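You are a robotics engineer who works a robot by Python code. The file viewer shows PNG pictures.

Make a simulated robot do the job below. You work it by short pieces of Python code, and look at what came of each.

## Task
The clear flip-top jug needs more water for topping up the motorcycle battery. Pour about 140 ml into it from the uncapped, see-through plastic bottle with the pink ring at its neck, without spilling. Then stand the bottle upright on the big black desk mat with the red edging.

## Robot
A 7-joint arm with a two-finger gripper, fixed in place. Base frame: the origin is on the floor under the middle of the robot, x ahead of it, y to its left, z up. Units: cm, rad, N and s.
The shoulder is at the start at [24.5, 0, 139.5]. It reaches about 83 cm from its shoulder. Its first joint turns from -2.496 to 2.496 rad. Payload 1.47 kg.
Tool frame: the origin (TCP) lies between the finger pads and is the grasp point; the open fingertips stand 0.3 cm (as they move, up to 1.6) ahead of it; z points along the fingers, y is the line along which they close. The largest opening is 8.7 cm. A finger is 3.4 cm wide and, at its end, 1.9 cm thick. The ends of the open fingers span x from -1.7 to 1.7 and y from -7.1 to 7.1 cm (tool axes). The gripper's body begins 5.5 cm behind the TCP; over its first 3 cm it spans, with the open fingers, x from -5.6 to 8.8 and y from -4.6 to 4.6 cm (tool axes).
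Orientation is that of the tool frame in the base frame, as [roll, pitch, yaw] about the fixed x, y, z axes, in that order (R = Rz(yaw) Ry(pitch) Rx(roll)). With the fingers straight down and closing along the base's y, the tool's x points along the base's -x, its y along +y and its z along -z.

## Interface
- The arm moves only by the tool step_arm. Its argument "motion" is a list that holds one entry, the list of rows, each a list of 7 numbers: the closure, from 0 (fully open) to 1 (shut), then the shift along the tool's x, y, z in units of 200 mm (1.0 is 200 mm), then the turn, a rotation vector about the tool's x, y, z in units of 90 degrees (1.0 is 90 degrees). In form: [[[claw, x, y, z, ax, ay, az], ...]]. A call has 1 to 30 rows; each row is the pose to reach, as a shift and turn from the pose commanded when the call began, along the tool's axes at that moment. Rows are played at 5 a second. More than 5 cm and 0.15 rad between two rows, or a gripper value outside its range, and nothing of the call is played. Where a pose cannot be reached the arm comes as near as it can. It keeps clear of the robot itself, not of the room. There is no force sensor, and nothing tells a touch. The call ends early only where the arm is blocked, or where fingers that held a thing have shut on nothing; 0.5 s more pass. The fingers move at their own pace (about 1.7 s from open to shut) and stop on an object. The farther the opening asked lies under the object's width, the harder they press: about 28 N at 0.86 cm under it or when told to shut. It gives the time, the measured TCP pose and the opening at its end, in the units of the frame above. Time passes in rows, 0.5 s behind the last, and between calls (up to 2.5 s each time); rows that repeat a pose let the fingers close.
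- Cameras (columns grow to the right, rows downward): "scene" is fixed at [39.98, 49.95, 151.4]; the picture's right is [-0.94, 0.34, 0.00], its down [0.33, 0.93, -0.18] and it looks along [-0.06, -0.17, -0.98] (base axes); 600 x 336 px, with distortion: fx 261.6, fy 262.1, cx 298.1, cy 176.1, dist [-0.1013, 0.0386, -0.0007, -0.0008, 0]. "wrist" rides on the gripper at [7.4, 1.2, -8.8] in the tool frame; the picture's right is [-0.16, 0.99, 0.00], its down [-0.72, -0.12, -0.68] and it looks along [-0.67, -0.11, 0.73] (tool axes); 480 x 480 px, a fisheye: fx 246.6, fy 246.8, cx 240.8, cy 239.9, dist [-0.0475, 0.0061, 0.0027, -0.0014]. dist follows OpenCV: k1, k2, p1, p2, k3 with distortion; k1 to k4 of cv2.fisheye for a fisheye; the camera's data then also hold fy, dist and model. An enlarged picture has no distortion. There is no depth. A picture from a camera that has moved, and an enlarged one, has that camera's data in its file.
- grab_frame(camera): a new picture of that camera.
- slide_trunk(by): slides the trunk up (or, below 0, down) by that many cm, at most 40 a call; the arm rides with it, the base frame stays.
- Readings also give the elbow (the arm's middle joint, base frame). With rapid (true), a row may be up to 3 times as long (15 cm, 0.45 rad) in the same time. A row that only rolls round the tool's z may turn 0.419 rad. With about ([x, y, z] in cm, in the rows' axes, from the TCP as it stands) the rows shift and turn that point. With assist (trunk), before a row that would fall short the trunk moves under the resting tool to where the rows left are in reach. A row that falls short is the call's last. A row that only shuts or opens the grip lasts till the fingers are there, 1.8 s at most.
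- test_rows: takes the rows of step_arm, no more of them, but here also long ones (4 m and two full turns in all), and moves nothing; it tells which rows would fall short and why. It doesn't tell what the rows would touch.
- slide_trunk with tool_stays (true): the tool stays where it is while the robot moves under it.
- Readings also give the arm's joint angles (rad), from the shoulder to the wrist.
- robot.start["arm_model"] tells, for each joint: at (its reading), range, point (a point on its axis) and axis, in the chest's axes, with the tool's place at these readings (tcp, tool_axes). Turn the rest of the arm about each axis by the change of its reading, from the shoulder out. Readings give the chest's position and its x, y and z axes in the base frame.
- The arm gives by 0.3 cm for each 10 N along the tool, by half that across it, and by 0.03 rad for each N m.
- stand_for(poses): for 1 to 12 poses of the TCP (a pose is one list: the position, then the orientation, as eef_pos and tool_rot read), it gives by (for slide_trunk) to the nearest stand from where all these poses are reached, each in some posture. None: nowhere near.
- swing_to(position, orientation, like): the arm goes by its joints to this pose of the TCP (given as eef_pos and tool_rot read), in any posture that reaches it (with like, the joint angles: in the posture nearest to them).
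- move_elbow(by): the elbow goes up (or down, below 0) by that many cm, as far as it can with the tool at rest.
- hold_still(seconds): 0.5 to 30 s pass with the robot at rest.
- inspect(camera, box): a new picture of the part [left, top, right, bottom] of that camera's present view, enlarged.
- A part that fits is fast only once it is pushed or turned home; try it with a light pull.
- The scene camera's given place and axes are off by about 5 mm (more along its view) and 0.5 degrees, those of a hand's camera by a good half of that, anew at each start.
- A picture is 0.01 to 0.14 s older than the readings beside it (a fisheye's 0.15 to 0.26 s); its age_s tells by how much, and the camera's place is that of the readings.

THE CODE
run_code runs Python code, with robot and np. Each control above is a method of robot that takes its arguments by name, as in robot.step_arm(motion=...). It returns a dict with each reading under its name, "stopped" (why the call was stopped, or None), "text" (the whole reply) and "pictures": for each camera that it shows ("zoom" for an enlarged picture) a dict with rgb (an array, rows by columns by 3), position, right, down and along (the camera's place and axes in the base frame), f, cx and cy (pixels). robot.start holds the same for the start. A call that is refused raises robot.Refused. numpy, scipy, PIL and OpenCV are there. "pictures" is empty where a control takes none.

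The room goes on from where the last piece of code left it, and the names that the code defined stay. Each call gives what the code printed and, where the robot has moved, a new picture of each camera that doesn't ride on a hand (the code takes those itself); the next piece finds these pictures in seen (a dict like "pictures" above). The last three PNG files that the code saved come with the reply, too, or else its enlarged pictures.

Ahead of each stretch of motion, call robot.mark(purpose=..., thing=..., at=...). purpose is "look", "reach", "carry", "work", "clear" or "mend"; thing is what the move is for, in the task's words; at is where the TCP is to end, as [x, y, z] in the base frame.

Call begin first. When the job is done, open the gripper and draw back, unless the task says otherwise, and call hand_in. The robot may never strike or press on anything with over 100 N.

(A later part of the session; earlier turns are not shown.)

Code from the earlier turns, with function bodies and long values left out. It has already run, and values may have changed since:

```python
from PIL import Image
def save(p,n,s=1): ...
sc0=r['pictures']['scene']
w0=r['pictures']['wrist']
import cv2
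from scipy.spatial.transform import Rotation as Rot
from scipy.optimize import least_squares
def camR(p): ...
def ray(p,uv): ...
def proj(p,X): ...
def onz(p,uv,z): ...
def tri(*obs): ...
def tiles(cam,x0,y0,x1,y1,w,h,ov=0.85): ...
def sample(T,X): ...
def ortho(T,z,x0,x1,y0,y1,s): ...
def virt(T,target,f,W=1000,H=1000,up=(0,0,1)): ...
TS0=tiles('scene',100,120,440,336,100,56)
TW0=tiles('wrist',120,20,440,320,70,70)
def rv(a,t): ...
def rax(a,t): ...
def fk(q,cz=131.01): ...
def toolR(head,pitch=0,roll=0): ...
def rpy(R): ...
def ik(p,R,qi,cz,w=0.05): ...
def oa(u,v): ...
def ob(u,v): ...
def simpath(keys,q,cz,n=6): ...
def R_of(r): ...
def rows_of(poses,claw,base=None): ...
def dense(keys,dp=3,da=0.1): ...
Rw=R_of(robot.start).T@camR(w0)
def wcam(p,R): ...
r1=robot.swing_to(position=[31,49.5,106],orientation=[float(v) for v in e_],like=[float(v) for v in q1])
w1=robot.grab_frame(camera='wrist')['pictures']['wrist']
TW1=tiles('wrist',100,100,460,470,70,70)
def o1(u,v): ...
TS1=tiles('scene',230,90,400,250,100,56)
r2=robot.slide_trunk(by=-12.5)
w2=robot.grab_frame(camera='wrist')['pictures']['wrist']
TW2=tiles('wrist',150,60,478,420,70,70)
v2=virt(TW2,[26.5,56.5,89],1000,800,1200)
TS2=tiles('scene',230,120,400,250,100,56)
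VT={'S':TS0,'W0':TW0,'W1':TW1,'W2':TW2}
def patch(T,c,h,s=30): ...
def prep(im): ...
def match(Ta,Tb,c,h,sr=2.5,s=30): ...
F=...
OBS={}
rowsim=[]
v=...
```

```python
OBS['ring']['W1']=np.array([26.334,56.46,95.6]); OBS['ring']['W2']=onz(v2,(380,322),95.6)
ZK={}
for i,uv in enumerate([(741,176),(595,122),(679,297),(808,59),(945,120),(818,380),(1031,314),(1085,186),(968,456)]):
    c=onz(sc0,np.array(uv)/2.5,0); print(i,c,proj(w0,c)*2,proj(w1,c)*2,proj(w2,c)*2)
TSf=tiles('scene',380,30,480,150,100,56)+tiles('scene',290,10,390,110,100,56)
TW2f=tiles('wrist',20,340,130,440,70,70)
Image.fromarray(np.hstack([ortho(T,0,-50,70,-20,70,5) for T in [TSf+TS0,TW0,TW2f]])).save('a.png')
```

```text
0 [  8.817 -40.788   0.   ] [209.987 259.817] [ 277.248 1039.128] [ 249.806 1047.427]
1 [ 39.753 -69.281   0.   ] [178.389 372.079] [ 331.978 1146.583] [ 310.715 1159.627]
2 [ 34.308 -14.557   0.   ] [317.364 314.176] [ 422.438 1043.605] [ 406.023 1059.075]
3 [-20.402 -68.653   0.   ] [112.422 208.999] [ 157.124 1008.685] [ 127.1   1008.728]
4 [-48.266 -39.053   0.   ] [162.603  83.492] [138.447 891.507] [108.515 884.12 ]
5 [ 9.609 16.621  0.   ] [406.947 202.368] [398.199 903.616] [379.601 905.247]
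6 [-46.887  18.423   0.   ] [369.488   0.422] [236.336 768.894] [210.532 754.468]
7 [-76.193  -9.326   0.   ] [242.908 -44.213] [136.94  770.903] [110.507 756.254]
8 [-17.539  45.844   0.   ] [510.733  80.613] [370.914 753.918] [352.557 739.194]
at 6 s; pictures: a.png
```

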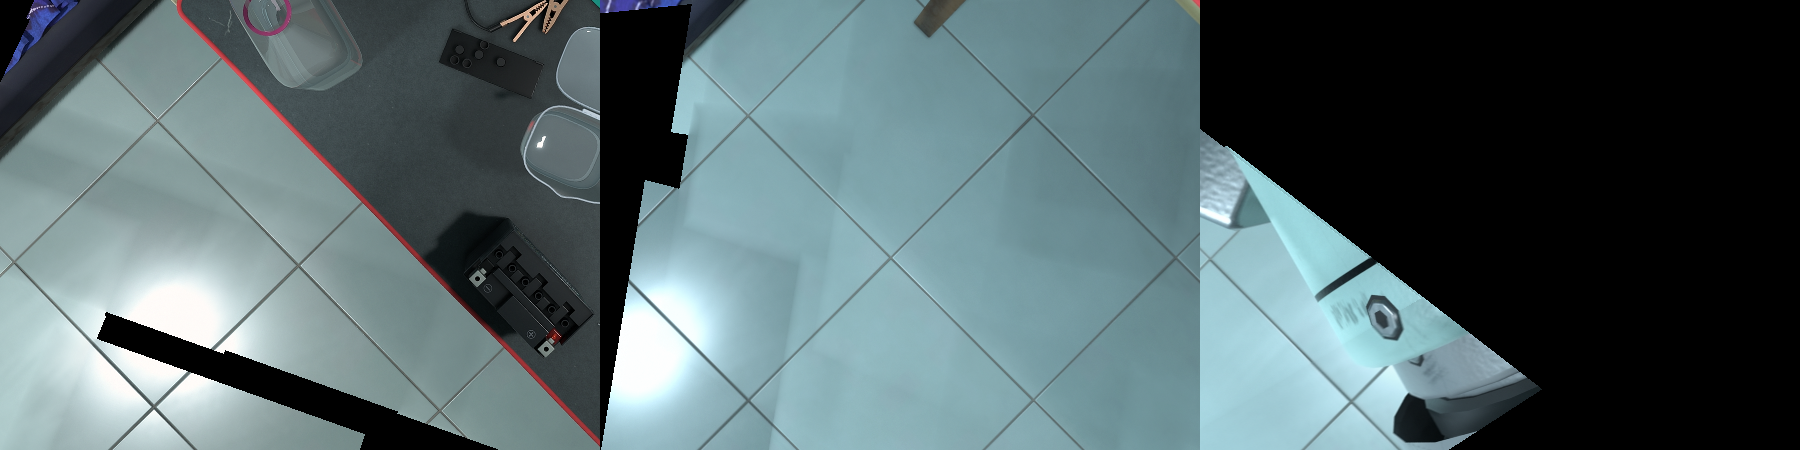

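```python
fl=lambda u,v: np.array([-50+(u%600)/5,70-v/5,0.])
OBS['f1']={'S':fl(157,121),'W0':fl(748.5,115.5)}
OBS['f2']={'S':fl(298.5,265.5),'W0':fl(891,257.5)}
OBS['f3']={'S':fl(153.5,407),'W0':fl(748.5,400),'W2':fl(1351,400.5)}
OBS['f4']={'S':fl(440,411),'W0':fl(1033.5,400)}
OBS['f5']={'S':fl(14,261.5),'W2':fl(1210,259.5)}
RD={'W0':robot.start,'W1':r1,'W2':r2}; CP={'S':sc0,'W0':w0,'W1':w1,'W2':w2}
names=list(OBS)
def corr(v,x):
    # returns rotation (world) and new position
    if v=='S': return Rot.from_rotvec(x[3:6]).as_matrix(), sc0['position']+x[:3]
    Rt=R_of(RD[v]); k=12+6*['W0','W1','W2'].index(v) if v in ['W0','W1','W2'] else None
    dp=Rt@x[6:9]; dr=Rt@x[9:12]
    if k: dp=dp+x[k:k+3]; dr=dr+x[k+3:k+6]
    return Rot.from_rotvec(dr).as_matrix(), CP[v]['position']+dp
def un(v): return v/np.linalg.norm(v)
scr=[('W1',-1,np.array([30+234/50,50-492/50,109])),('W1',1,np.array([30+389.5/50,50-402/50,109])),('W2',-1,np.array([30+240.5/50,50-495/50,96.5])),('W2',1,np.array([30+394.5/50,50-405/50,96.5]))]
def resid(x,pr=False):
    out=[x[:3]/[0.5,0.5,0.8],x[3:6]/0.009,x[6:9]/0.3,x[9:12]/0.005]
    for k in range(3): out+=[x[12+6*k:15+6*k]/0.07,x[15+6*k:18+6*k]/0.002]
    C={v:corr(v,x) for v in ['S','W0','W1','W2']}; P=x[33:].reshape(-1,3)
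    for n,X in zip(names,P):
        for v,o in OBS[n].items():
            R,p=C[v]; d=R@un(o-CP[v]['position']); e=np.cross(X-p,d); sg=0.15 if n[0]=='f' else 0.03 if n in('speck','scr','pring') else 0.06
            out.append(e/sg)
            if pr: print(n,v,round(np.linalg.norm(e),3),end='; ')
        if pr: print(X)
        if n[0]=='f': out.append([X[2]/0.02])
    out.append([(P[names.index('scr')][2]-P[names.index('trayc')][2]+0.2)/0.15])
    for v,s,o in scr:
        X=np.array(RD[v]['eef_pos'])+R_of(RD[v])@(x[30:33]*[1,s,1]); R,p=C['S']; e=np.cross(X-p,R@un(o-sc0['position'])); out.append(e/0.08)
        R,p=C[v]; e2=np.cross(X-p,R@ray(CP[v],(136.75,436.25) if s<0 else (340.75,438.75))); out.append(e2/0.08)
        if pr: print('screw',e,e2)
    return np.concatenate(out)
x0=np.r_[np.zeros(30),2.5,1.8,-8.5,np.concatenate([OBS[n]['S'] for n in names])]
s=least_squares(resid,x0,loss='soft_l1',f_scale=2); XB=s.x; resid(XB,True); print(XB[:33].reshape(-1,3)); print(np.sqrt(np.diag(np.linalg.inv(s.jac.T@s.jac))).reshape(-1,3)[[0,1,2,3,13,22,23]])
```

```text
speck S 0.002; speck W0 0.002; speck W1 0.008; speck W2 0.008; [ 9.972 64.623 74.754]
matc S 0.02; matc W0 0.01; matc W1 0.004; matc W2 0.014; [12.054 60.034 74.929]
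scr S 0.004; scr W0 0.006; scr W2 0.001; [16.13  58.069 74.932]
pring S 0.001; pring W0 0.001; [16.129 71.168 74.922]
trayc S 0.084; trayc W0 0.015; trayc W2 0.062; [46.905 51.208 75.101]
rivet S 0.003; rivet W1 0.014; rivet W2 0.01; [49.31  60.17  75.871]
rivet2 S 0.016; rivet2 W2 0.016; [46.521 59.091 75.71 ]
green S 0.005; green W1 0.014; green W2 0.01; [52.457 62.187 75.204]
cable S 0.072; cable W1 0.062; cable W2 0.149; [52.931 67.818 74.846]
usb S 0.01; usb W1 0.01; [57.068 50.854 75.182]
term S 0.01; term W0 0.01; [41.389 34.777 83.488]
hinge S 0.001; hinge W1 0.001; [51.103 49.432 87.375]
ring S 0.021; ring W1 0.039; ring W2 0.019; [25.365 57.048 94.62 ]
f1 S 0.071; f1 W0 0.068; [-20.488  46.755   0.   ]
f2 S 0.046; f2 W0 0.047; [ 8.021 18.218 -0.   ]
f3 S 0.071; f3 W0 0.047; f3 W2 0.095; [-20.644 -10.148   0.   ]
f4 S 0.063; f4 W0 0.07; [ 36.419 -10.349  -0.   ]
f5 S 0.119; f5 W2 0.119; [-48.962  18.36   -0.   ]
screw [ 0.023  0.028 -0.009] [ 0.036  0.016 -0.023]
screw [ 0.043  0.036 -0.009] [0.016 0.036 0.006]
screw [-0.041 -0.064  0.015] [-0.027  0.004  0.012]
screw [-0.018 -0.038  0.006] [-0.025 -0.036 -0.007]
[[-0.358  0.073 -0.568]
 [ 0.009  0.011  0.007]
 [-0.019 -0.329  0.012]
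 [-0.002  0.002  0.003]
 [ 0.002 -0.013  0.007]
 [-0.001 -0.    -0.   ]
 [-0.006 -0.038 -0.017]
 [-0.     0.001  0.001]
 [ 0.     0.044  0.018]
 [ 0.001 -0.    -0.001]
 [ 3.035  1.771 -9.168]]
[[0.17  0.145 0.26 ]
 [0.002 0.003 0.003]
 [0.141 0.069 0.128]
 [0.002 0.003 0.002]
 [0.082 0.121 0.093]
 [0.138 0.122 0.251]
 [0.082 0.111 0.128]]
at 6 s; pictures: none, as the robot has not moved
```

```python
def fixS(p):
    R,pos=corr('S',XB); d=dict(p); d.update(position=pos,right=R@p['right'],down=R@p['down'],along=R@p['along']); return d
def fixW(p,v=None):
    Rt=camR(p)@Rw.T; dp=Rt@XB[6:9]; dr=Rt@XB[9:12]
    if v is not None: dp=dp+XB[12+6*v:15+6*v]; dr=dr+XB[15+6*v:18+6*v]
    R=Rot.from_rotvec(dr).as_matrix(); d=dict(p); d.update(position=p['position']+dp,right=R@p['right'],down=R@p['down'],along=R@p['along']); return d
CS0=[fixS(p) for p in TS0]; CS2=[fixS(p) for p in TS2]; CW0=[fixW(p,0) for p in TW0]; CW1=[fixW(p,1) for p in TW1]; CW2=[fixW(p,2) for p in TW2]
def enh(im,k=3,sg=25):
    g=im.astype(np.float32); b=cv2.GaussianBlur(g,(0,0),sg); return np.clip(128+k*(cv2.GaussianBlur(g,(0,0),1)-b)+0.3*(b-128),0,255).astype(np.uint8)
bS=virt(CS0,[25.4,57,86],4000,1000,1000,up=(0,1,0)); b0=virt(CW0,[25.4,57,81],2500,1000,1000); b1=virt(CW1,[25.4,57,92],1800,800,900); b2=virt(CW2,[25.4,57,89],1300,800,1200)
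Image.fromarray(enh(bS['rgb'])).save('a.png');Image.fromarray(enh(b0['rgb'])).save('b.png');Image.fromarray(enh(b2['rgb'])).save('c.png')
```

```text
at 6 s; pictures: a.png, b.png, c.png
```

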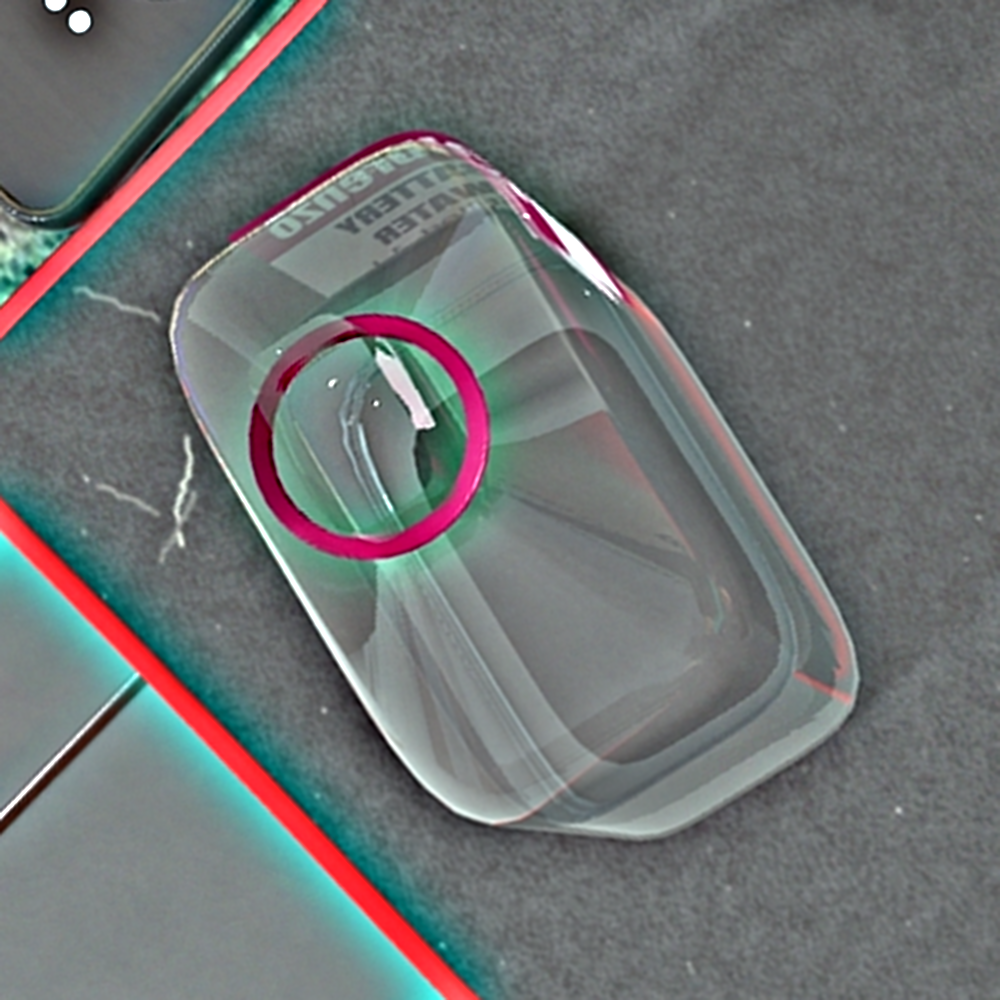

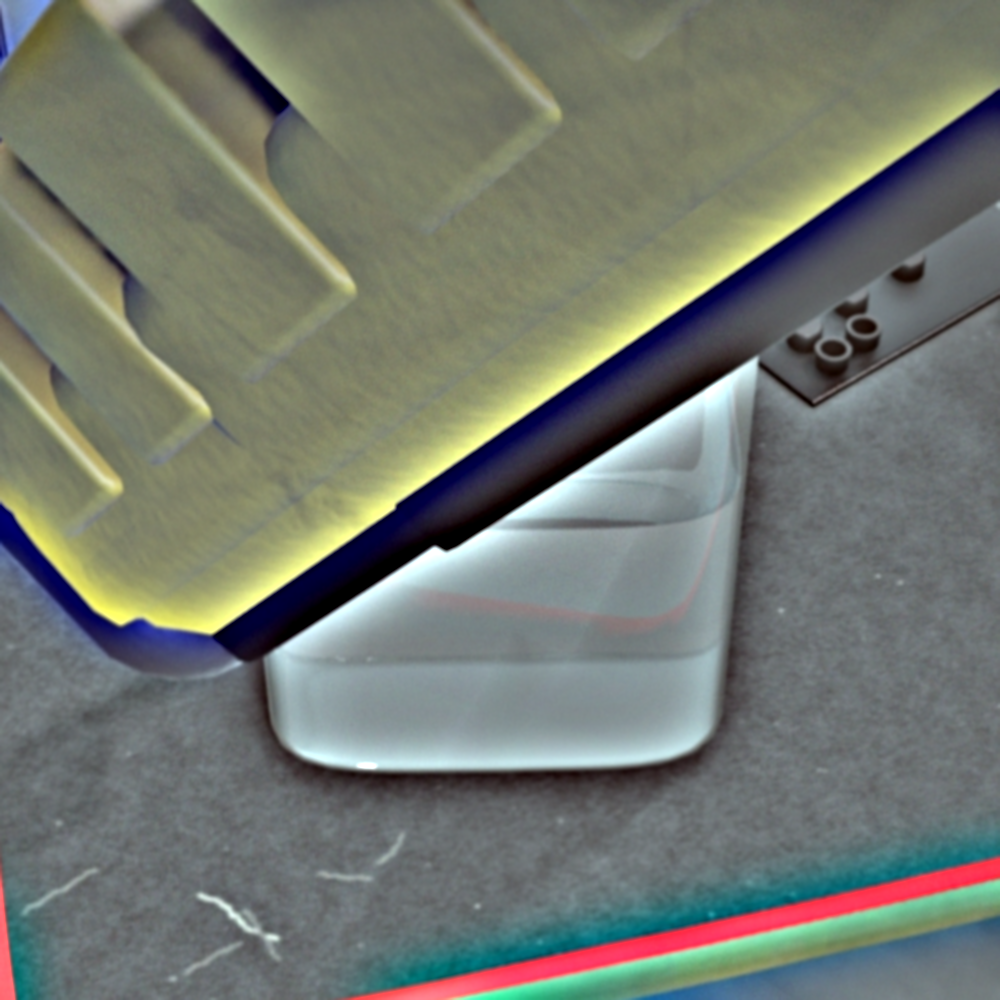

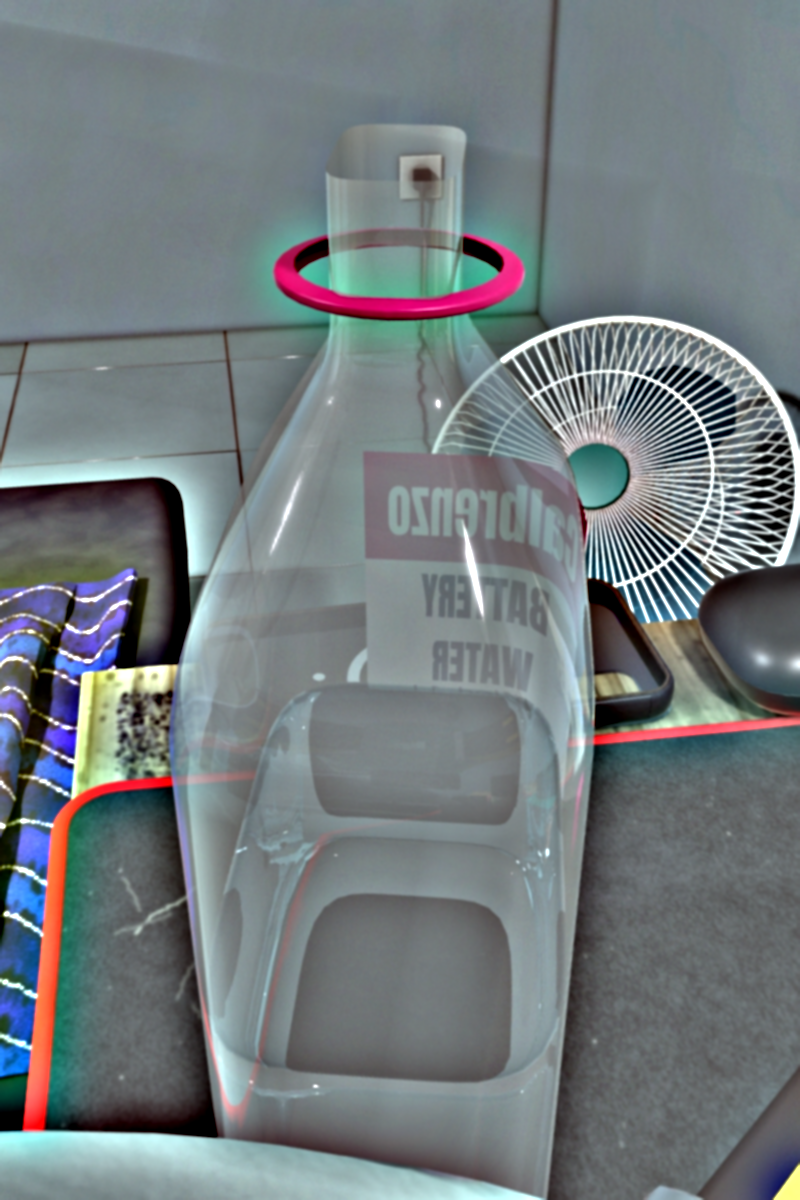

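```python
ZM=74.95
sil=[(bS,[(170,330),(180,385),(230,480),(300,600),(380,735),(430,795),(490,824),(580,833),(650,840),(750,795),(830,740),(858,690),(845,625),(790,530),(720,415),(660,325),(185,285),(215,258)]),
(b0,[(268,690),(280,742),(330,768),(500,772),(650,764),(700,748),(722,700),(740,520),(756,370)]),
(b2,[(327,200),(330,335),(305,392),(275,443),(245,495),(215,565),(188,635),(172,720),(174,800),(190,940),(218,1120),(465,150),(463,220),(475,325),(505,365),(560,440),(590,560),(594,720),(583,850),(565,1020),(550,1180)])]
mouth=[(330,174),(390,180),(440,181),(400,124),(352,128),(460,129)]
def prof(h,b):
    cx,cy,hd,a,bb,n,h1,h2,sn,H,s0,pw_=b
    t=np.clip((h-h1)/(h2-h1),0,1)**pw_
    return (sn+(1-sn)*0.5*(1+np.cos(np.pi*t)))*(1-(1-s0)*np.clip(1-h/0.8,0,1)**2)
def gauge(X,cx,cy,hd,a,bb,n):
    c,s=np.cos(np.radians(hd)),np.sin(np.radians(hd)); u=(X[...,0]-cx)*c+(X[...,1]-cy)*s; v=-(X[...,0]-cx)*s+(X[...,1]-cy)*c
    return (np.abs(u/a)**n+np.abs(v/bb)**n)**(1/n)
def contour(cx,cy,hd,a,bb,n,z,N=200):
    t=np.linspace(0,2*np.pi,N,endpoint=False); r=(np.abs(np.cos(t))**n+np.abs(np.sin(t))**n)**(-1/n); u=a*r*np.cos(t); v=bb*r*np.sin(t)
    c,s=np.cos(np.radians(hd)),np.sin(np.radians(hd)); return np.c_[cx+u*c-v*s,cy+u*s+v*c,np.full(N,z)]
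def fb(b):
    out=[]; hs=np.linspace(0,b[9],500)
    for p,pts in sil:
        d=ray(p,pts); X=p['position']+d[:,None,:]*((ZM+hs[None,:]-p['position'][2])/d[:,2:3])[...,None]
        out.append((gauge(X,*b[:6])-prof(hs,b)).min(1)*3.5)
    out.append((gauge(onz(b2,mouth,ZM+b[9]),*b[:6])-b[8])*3.5)
    return np.concatenate(out)
s=least_squares(fb,[25.4,57,120,5.1,3.0,4,13,19,0.3,21.5,0.93,1]); BT=s.x; print(BT,s.fun.std(),np.abs(s.fun).max())
wl=[(400,686),(300,693),(270,730),(240,850),(213,1030),(240,1057),(400,1078),(500,1080),(550,1050),(563,900),(555,740),(520,698)]
s=least_squares(lambda w:(gauge(onz(b2,wl,ZM+w[0]),*BT[:3],BT[3]-w[1],BT[4]-w[1],BT[5])-1)*3.5,[8,0.1]); print(s.x,s.fun); WL0=s.x
def draw(im,p,X,col=(255,255,0)):
    for u in proj(p,X):
        if np.all(np.abs(u)<5000): cv2.circle(im,(int(round(u[0])),int(round(u[1]))),1,col,-1)
ims=[]
for p in [bS,b0,b1,b2]:
    im=enh(p['rgb'],2)
    for h in [0,0.8,10,12,14,16,18,BT[9]]:
        k=prof(h,BT); draw(im,p,contour(*BT[:3],BT[3]*k,BT[4]*k,BT[5],ZM+h,100))
    draw(im,p,contour(*BT[:3],BT[3]-WL0[1],BT[4]-WL0[1],BT[5],ZM+WL0[0]),(255,0,0)); ims.append(im)
Image.fromarray(np.hstack(ims[:2])).save('a.png'); Image.fromarray(np.hstack([np.vstack([ims[2],ims[2][:300]*0]),ims[3]])).save('b.png')
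print([(h,round(float(prof(h,BT)),3)) for h in range(10,22)])
```

```text
[ 25.359  57.071 121.026   5.285   3.154   5.19   14.204  19.939   0.28   21.348   0.909   0.773] 0.036543696313318726 0.10457484987506308
[8.336 0.079] [-0.05   0.027  0.088 -0.027 -0.013 -0.029 -0.033 -0.019  0.035  0.006  0.001 -0.042]
[(10, 1.0), (11, 1.0), (12, 1.0), (13, 1.0), (14, 1.0), (15, 0.919), (16, 0.743), (17, 0.557), (18, 0.405), (19, 0.309), (20, 0.28), (21, 0.28)]
at 6 s; pictures: a.png, b.png
```

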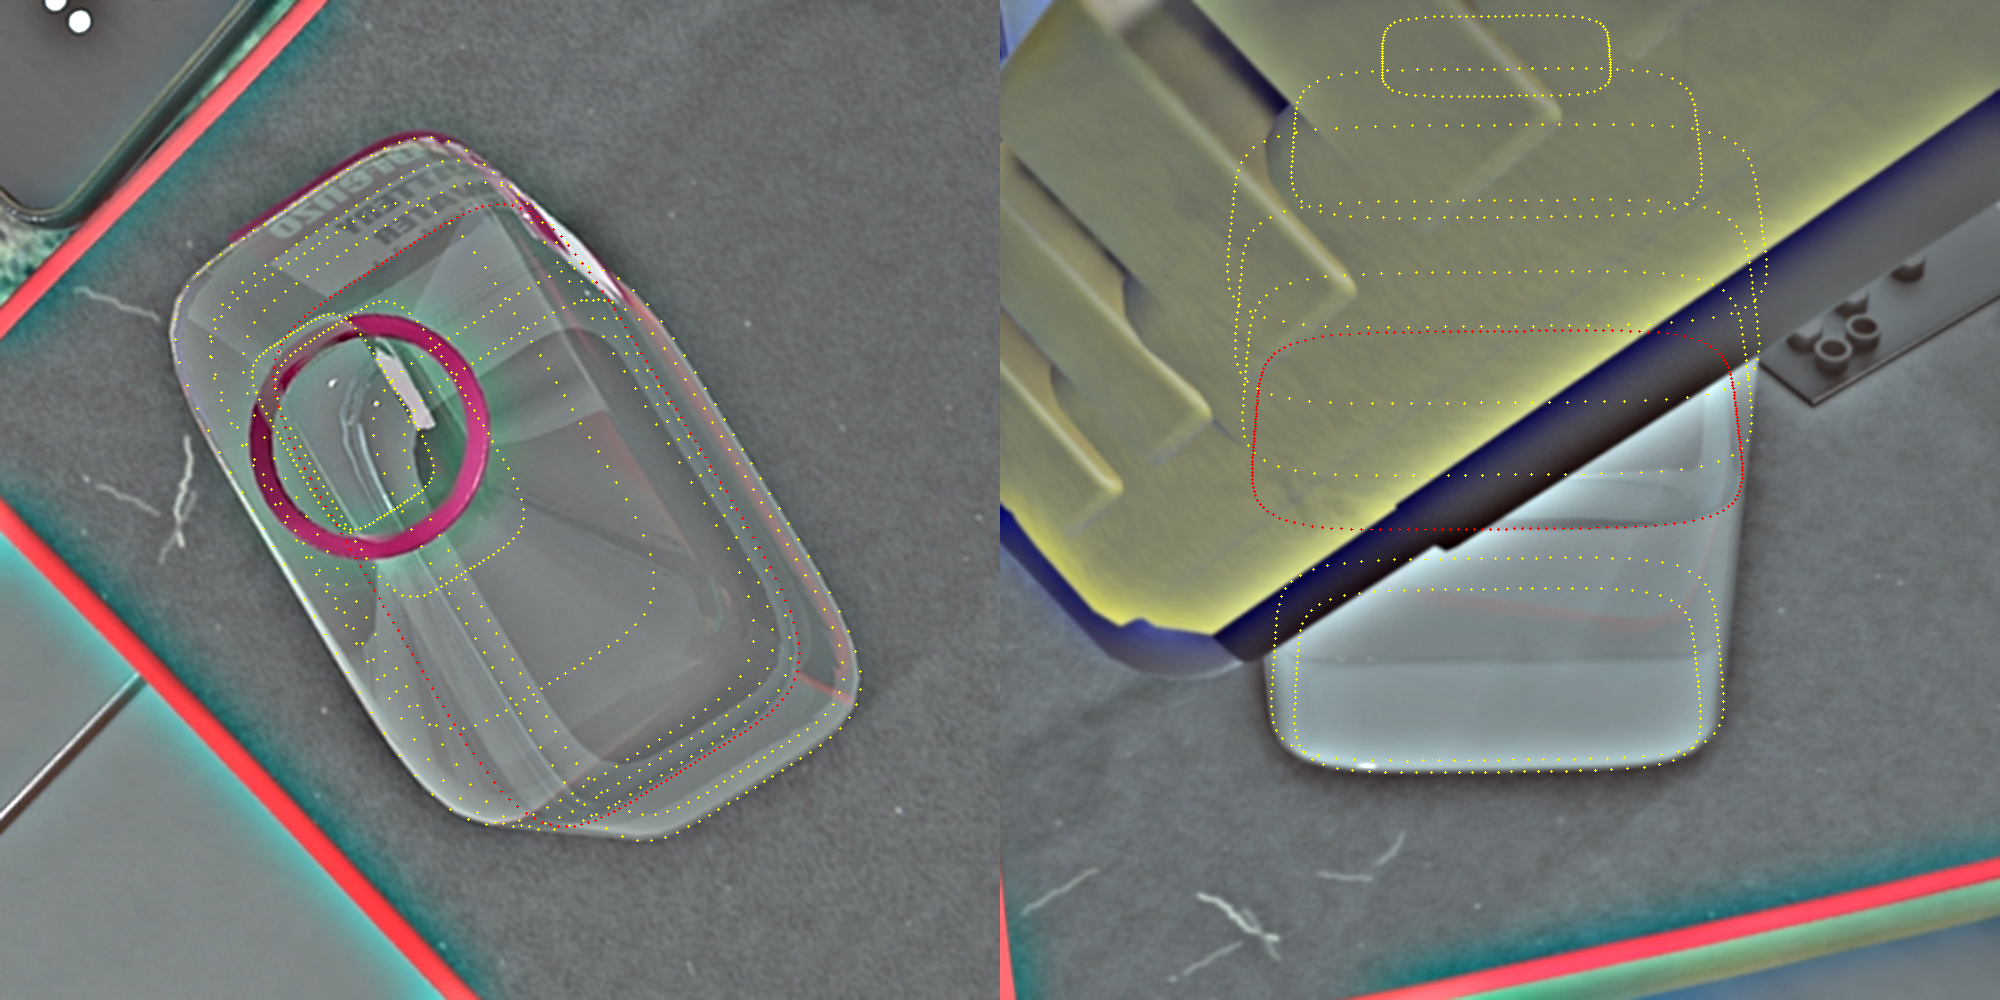

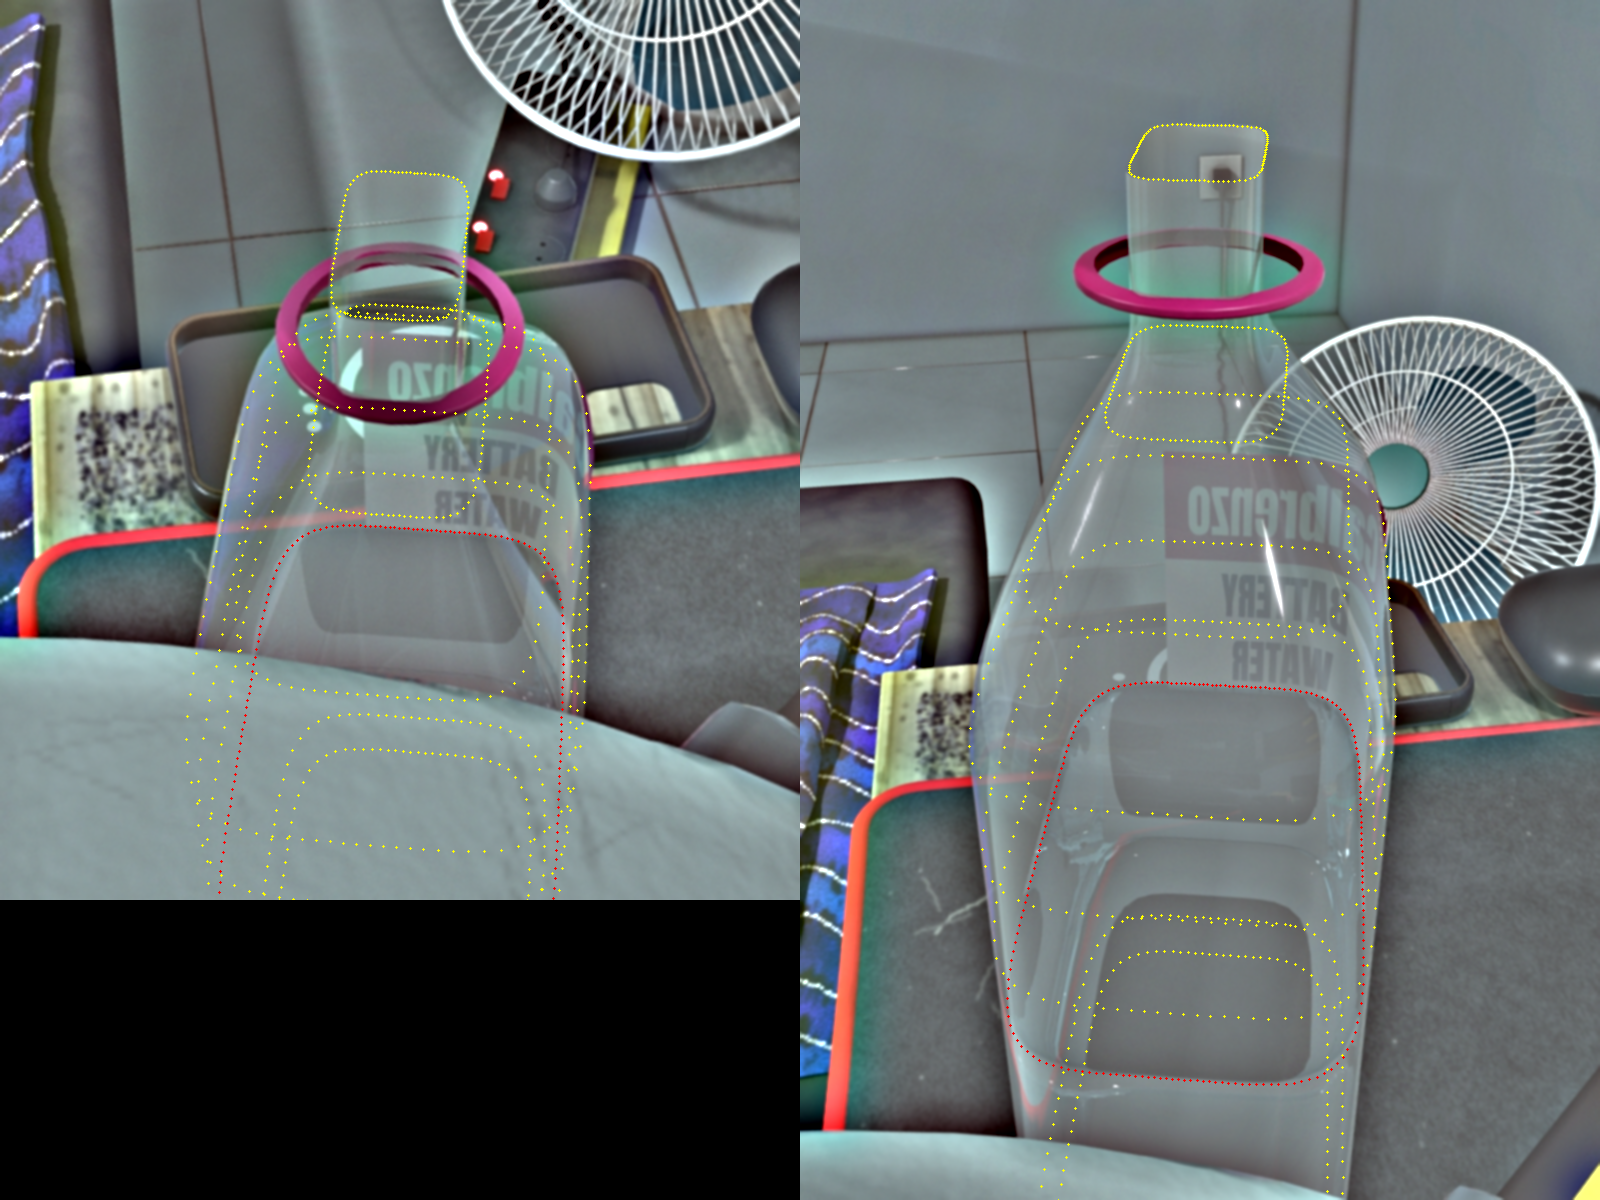

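```python
jS=virt(CS0,[50,45.5,81],5000,1000,900,up=(0,1,0)); j0=virt(CW0,[50,45.5,80],4000,900,900); j1=virt(CW1,[50,45.5,82],2200,1000,1000); j2=virt(CW2,[50,45.5,81],1500,1000,1000)
Image.fromarray(np.hstack([enh(jS['rgb']),enh(j0['rgb'])])).save('a.png');Image.fromarray(enh(j1['rgb'])).save('b.png');Image.fromarray(enh(j2['rgb'])).save('c.png')
```

```text
at 6 s; pictures: a.png, b.png, c.png
```

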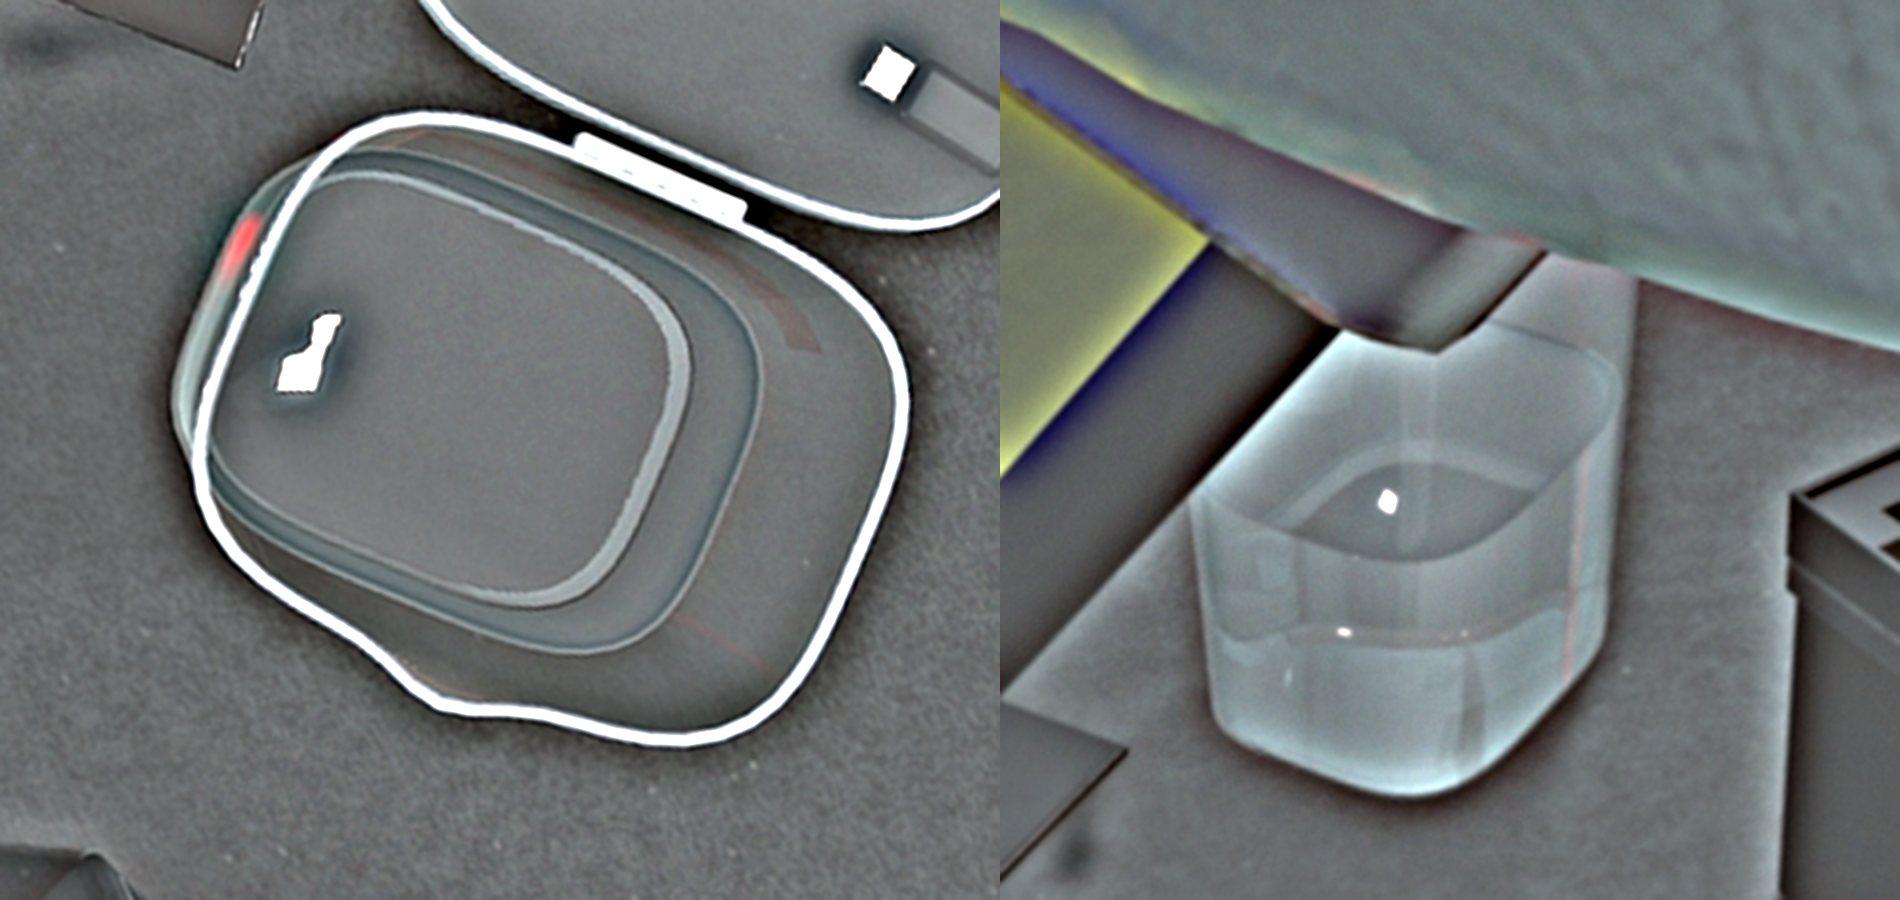

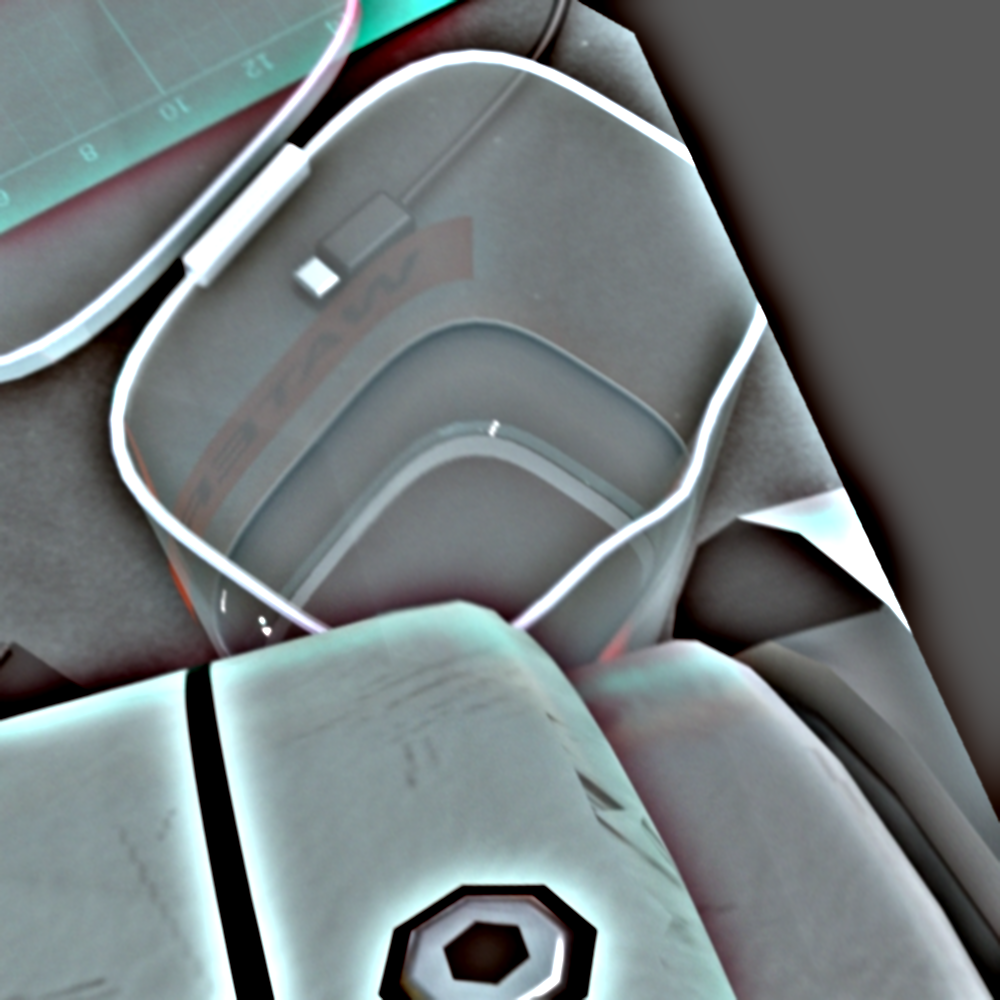

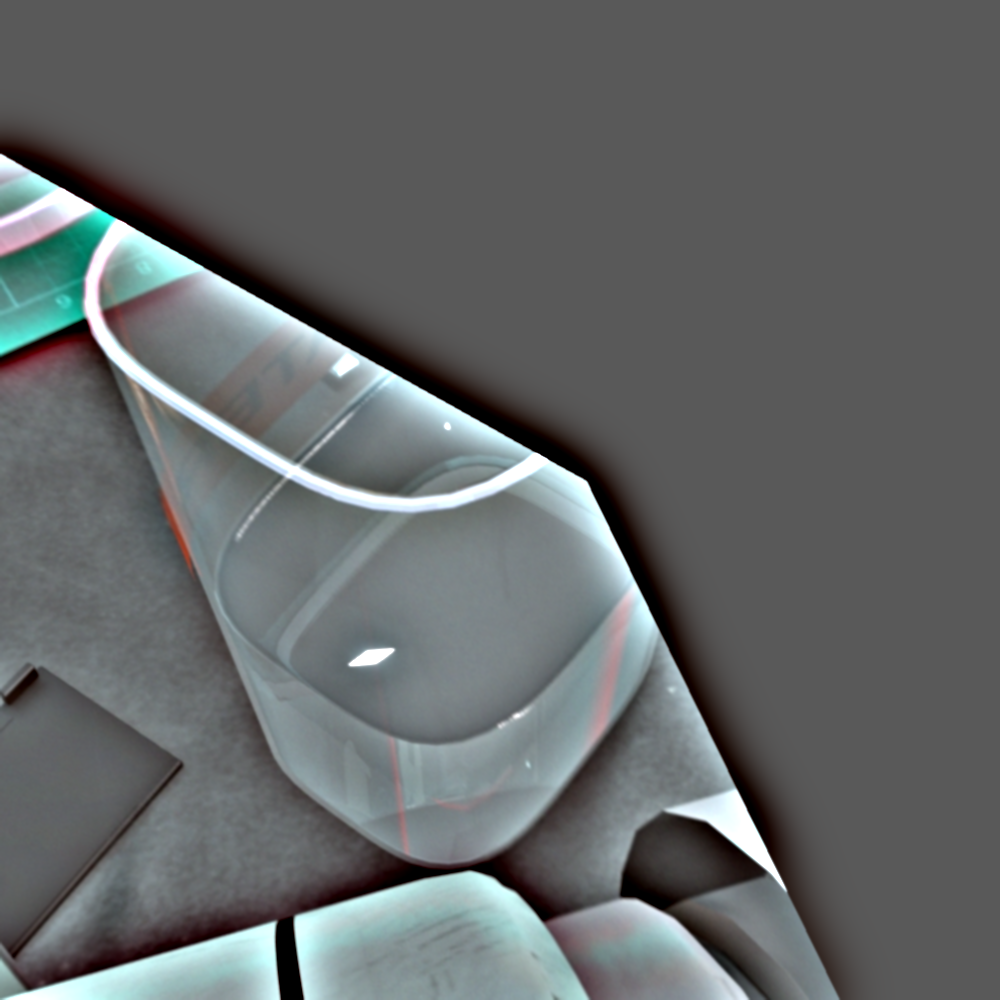

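```python
rim=[(jS,[(430,118),(360,135),(310,178),(260,262),(215,380),(200,470),(220,540),(280,595),(600,729),(680,740),(760,715),(815,650),(870,530),(901,420),(885,340),(820,268),(520,137)]),
(j1,[(475,58),(400,78),(330,130),(160,318),(120,410),(140,490),(230,568),(560,79),(660,135)]),
(j2,[(92,295),(110,245),(120,356),(220,428),(330,487),(420,503),(500,483)])]
wat=[(jS,[(762,380),(745,320),(690,265),(560,200),(420,155),(740,480),(700,575),(650,635),(590,654),(510,645),(380,597),(250,530)]),
(j0,[(400,561),(300,543),(230,515),(500,528),(580,452),(610,390),(570,340)]),
(j1,[(480,319),(420,340),(340,410),(260,505),(560,348),(650,408)]),
(j2,[(218,585),(240,635),(330,700),(435,743),(520,712),(600,622),(240,534),(340,421)])]
base=[(j0,[(410,796),(300,770),(225,735),(500,765),(590,660)]),(j2,[(285,775),(360,835),(445,866),(520,835),(600,750)])]
def fj(x):
    cx,cy,hd,n,ar,a1,z1,a2,z2,a3=x; out=[]
    for S,a,z in [(rim,a1,z1),(wat,a2,z2),(base,a3,ZM+0.2)]:
        for p,pts in S: out.append((gauge(onz(p,pts,z),cx,cy,hd,a,a*ar,n)-1)*4)
    return np.concatenate(out)
s=least_squares(fj,[50,45.5,-23,3.5,0.82,4.6,87,4.2,80,4]); JG=s.x; print(JG,s.fun.std(),np.abs(s.fun).max())
from scipy.special import gamma
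def area(a,b,n): return 4*a*b*gamma(1+1/n)**2/gamma(1+2/n)
def ja(z): return JG[7]+(JG[5]-0.08-JG[7])*(z-JG[8])/(JG[6]-JG[8])
def jvol(z,z0=None):
    zs=np.linspace(JG[8] if z0 is None else z0,z,50); return np.trapezoid(area(ja(zs),ja(zs)*JG[4],JG[3]),zs)
print([(d,round(jvol(JG[8]+d))) for d in [1,2,2.5,3]])
# bottle capacity against tilt
g=0.05; U,V,Hh=np.meshgrid(np.arange(-5.3,5.3,0.1)+0.05,np.arange(-3.2,3.2,g)+g/2,np.arange(0.1,BT[9],0.1)+0.05,indexing='ij')
k=prof(Hh,BT); ins=(np.abs(U/(BT[3]*k-0.07))**BT[5]+np.abs(V/(BT[4]*k-0.06))**BT[5])<1
PV=V[ins];PH=Hh[ins];PU=U[ins];dv=0.1*0.1*g; del U,V,Hh,k,ins
V0=(PH<WL0[0]).sum()*dv+0.036*61; print('cap',len(PV)*dv,'V0',V0)
lipv=BT[4]*BT[8]-0.06
def cap(th,head=0):
    t=np.radians(th); return ((PH-BT[9])*np.cos(t)-(PV-lipv)*np.sin(t)<head).sum()*dv
for th in range(78,96): print(th,[round(cap(th+0.01,h)) for h in [0,0.2,0.4]])
Image.fromarray(ortho(CS2,94.5,22,44,36,58,45)).save('a.png')
```

```text
[ 49.77   46.14  -22.494   3.358   0.78    4.356  87.386   3.881  80.585   3.648] 0.06505477294638737 0.20388873662549534
[(1, 43), (2, 87), (2.5, 110), (3, 133)]
cap 1011.6280000000003 V0 504.8700000000001
78 [817, 846, 874]
79 [786, 818, 849]
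80 [749, 785, 819]
81 [709, 746, 783]
82 [670, 707, 744]
83 [630, 667, 704]
84 [590, 627, 664]
85 [550, 587, 625]
86 [511, 548, 585]
87 [471, 508, 545]
88 [432, 469, 506]
89 [393, 429, 467]
90 [352, 389, 426]
91 [314, 351, 388]
92 [275, 311, 348]
93 [236, 272, 309]
94 [197, 233, 270]
95 [159, 194, 230]
at 6 s; pictures: a.png
```

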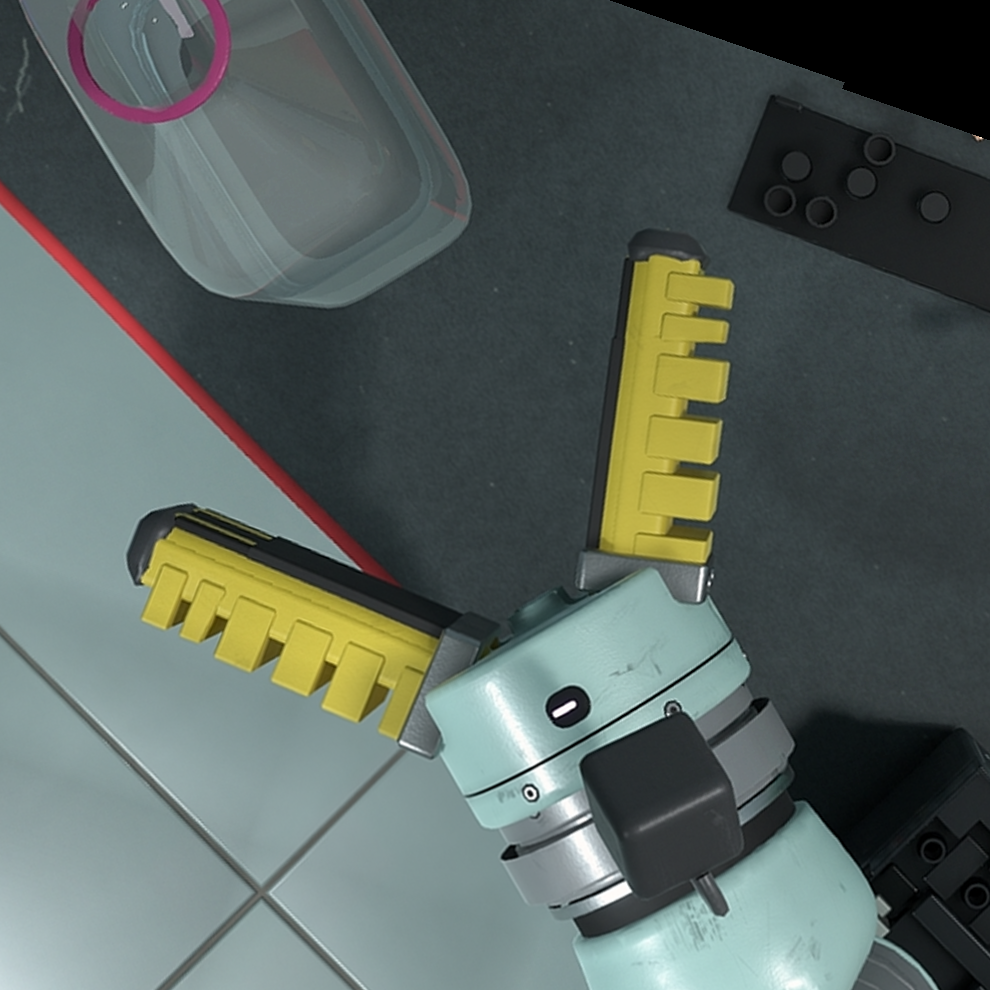

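```python
HG=117.5; Rg=toolR(HG); C=contour(*BT[:6],86.9,720)
def touch(p):
    L=(C-p)@Rg; out=[]
    for sg in (1,-1):
        for th in np.radians(np.arange(37,5,-0.05)):
            y=sg*L[:,1]-0.92; z=L[:,2]+8.05; n_=y*np.cos(th)-z*np.sin(th)+0.92; l=y*np.sin(th)+z*np.cos(th)
            m=(n_>0)&(l<9.1)
            if m.any(): out.append((np.degrees(th),l[m].mean())); break
    return np.array(out)
best=min(np.arange(-1,1,0.02),key=lambda o:abs(np.diff(touch(np.array([BT[0],BT[1],86.9])-3.9*Rg[:,2]+o*Rg[:,1])[:,0])[0]))
pg=np.array([BT[0],BT[1],86.9])-3.9*Rg[:,2]+best*Rg[:,1]; print(best,pg,touch(pg))
cS=fixS(sc0)
bat=np.array([onz(cS,proj(sc0,[30+u/18,60-v/18,82.5]),83.4) for u,v in [(203,467),(281,391),(415,531),(335,604)]]); print(bat)
BP=np.vstack([bat[i]+(bat[(i+1)%4]-bat[i])*np.linspace(0,1,20)[:,None] for i in range(4)])
def clear(P):
    Q=np.vstack([P[i]+(P[i+1]-P[i])*np.linspace(0,1,8)[:,None] for i in range(len(P)-1)]); return np.linalg.norm(Q[:,None]-BP[None],axis=2).min()
cmd=[np.array([31,49.5,93.5]),toolR(120)]
ss=lambda t:np.clip(t,0,1)**2*(3-2*np.clip(t,0,1))
path=[]
for t in np.linspace(0,1,11)[1:]:
    a=ss(t/0.8); p=cmd[0]+(pg-cmd[0])*[a,a,ss(t)]; path.append((p,toolR(120+(HG-120)*a)))
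q=np.array(r2['joint angles']); print(fk(q,118.48)[0])
for p,R in path:
    q,e=ik(p,R,q,118.5); print(p,q,round(clear(fk(q,118.5)[2]),2))
print(robot.test_rows(motion=[rows_of(path,0)])['text'])
print(s.fun)
```

```text
0.20000000000000107 [27.337 53.704 86.9  ] [[21.2    7.885]
 [21.2    7.739]]
[[40.276 35.104 83.4  ]
 [44.479 39.258 83.4  ]
 [51.774 31.754 83.4  ]
 [47.472 27.768 83.4  ]]
[30.909 49.465 93.577]
[30.843 49.681 93.315] [-1.2    0.141  0.146  0.329  1.719 -0.326  1.785] 9.96
[30.428 50.157 92.814] [-1.212  0.143  0.137  0.321  1.714 -0.32   1.758] 9.48
[29.841 50.83  92.074] [-1.228  0.147  0.123  0.309  1.709 -0.313  1.714] 8.8
[29.168 51.602 91.177] [-1.242  0.153  0.105  0.293  1.708 -0.305  1.656] 8.06
[28.496 52.374 90.2  ] [-1.252  0.16   0.086  0.274  1.714 -0.297  1.586] 7.36
[27.909 53.047 89.223] [-1.255  0.168  0.067  0.254  1.727 -0.291  1.51 ] 6.79
[27.494 53.523 88.326] [-1.251  0.175  0.05   0.235  1.746 -0.289  1.436] 6.32
[27.337 53.704 87.586] [-1.242  0.18   0.039  0.22   1.765 -0.289  1.377] 5.9
[27.337 53.704 87.085] [-1.234  0.183  0.033  0.211  1.779 -0.292  1.339] 5.56
[27.337 53.704 86.9  ] [-1.231  0.184  0.031  0.207  1.784 -0.293  1.325] 5.44
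every row is in reach
[ 0.046  0.017 -0.014  0.008 -0.008  0.016  0.073  0.04   0.023  0.033  0.009 -0.031 -0.018 -0.014 -0.014  0.013 -0.011 -0.022 -0.026 -0.031  0.029  0.02
 -0.006 -0.038 -0.029 -0.022  0.027  0.018 -0.024 -0.037 -0.029 -0.008  0.005  0.013  0.033  0.063  0.108  0.039  0.038  0.057  0.072  0.064  0.079  0.076
  0.051 -0.07   0.09   0.078 -0.108 -0.111 -0.204  0.052  0.024 -0.067 -0.037 -0.002 -0.02  -0.03   0.009  0.002 -0.036  0.016  0.025 -0.055 -0.134 -0.165
 -0.188 -0.105  0.086 -0.036 -0.093  0.087  0.066 -0.013 -0.003  0.173]
at 6 s; pictures: scene
```

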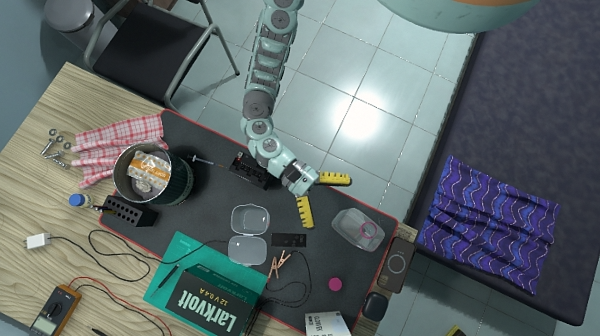

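```python
def go(path,claw,**kw):
    global cmd
    r=robot.step_arm(motion=[rows_of(path,claw)],**kw); cmd=[np.array(path[-1][0],float),path[-1][1]]
    print(r['text']); print('stopped',r['stopped'],'err',np.array(r['eef_pos'])-cmd[0],np.degrees(Rot.from_matrix(cmd[1].T@R_of(r)).as_rotvec())); return r
cmd=[np.array([30.95,49.52,93.48]),toolR(120)]
robot.mark(purpose='reach',thing='see-through plastic bottle with the pink ring',at=[float(v) for v in pg])
r3=go(path+[path[-1]]*3,[0,0,0,0,0,0,0,0.08,0.18,0.28,0.38,0.48,1.0])
w3=robot.grab_frame(camera='wrist')['pictures']['wrist']; save(w3,'w.png',2)
CS3=[fixS(p) for p in tiles('scene',240,140,400,260,100,56)]
im=ortho(CS3,88,18,44,34,66,36); Image.fromarray(im).save('a.png')
```

```text
time: 9.7
eef_pos: [27.37, 53.57, 86.9]
tool_rot: [1.937, -1.57, -3.033]
width: 4.47
joint angles: [-1.175, 0.18, -0.002, 0.213, 1.716, -0.295, 1.337]
elbow: [32.72, 19.52, 89.2]
joints allow a turn about the tool's z of: [1.745, -4.189]
trunk travel left (down, up): [-56.0, 68.0]
chest position: [0.04, -0.05, 118.48]
chest axes: [[1.0, 0.0, 0.0], [0.0, 1.0, -0.0004], [0.0, 0.0004, 1.0]]
stopped None err [ 0.033 -0.134  0.   ] [-0.296 -0.016 -0.043]
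at 10 s; pictures: scene, w.png, a.png
```

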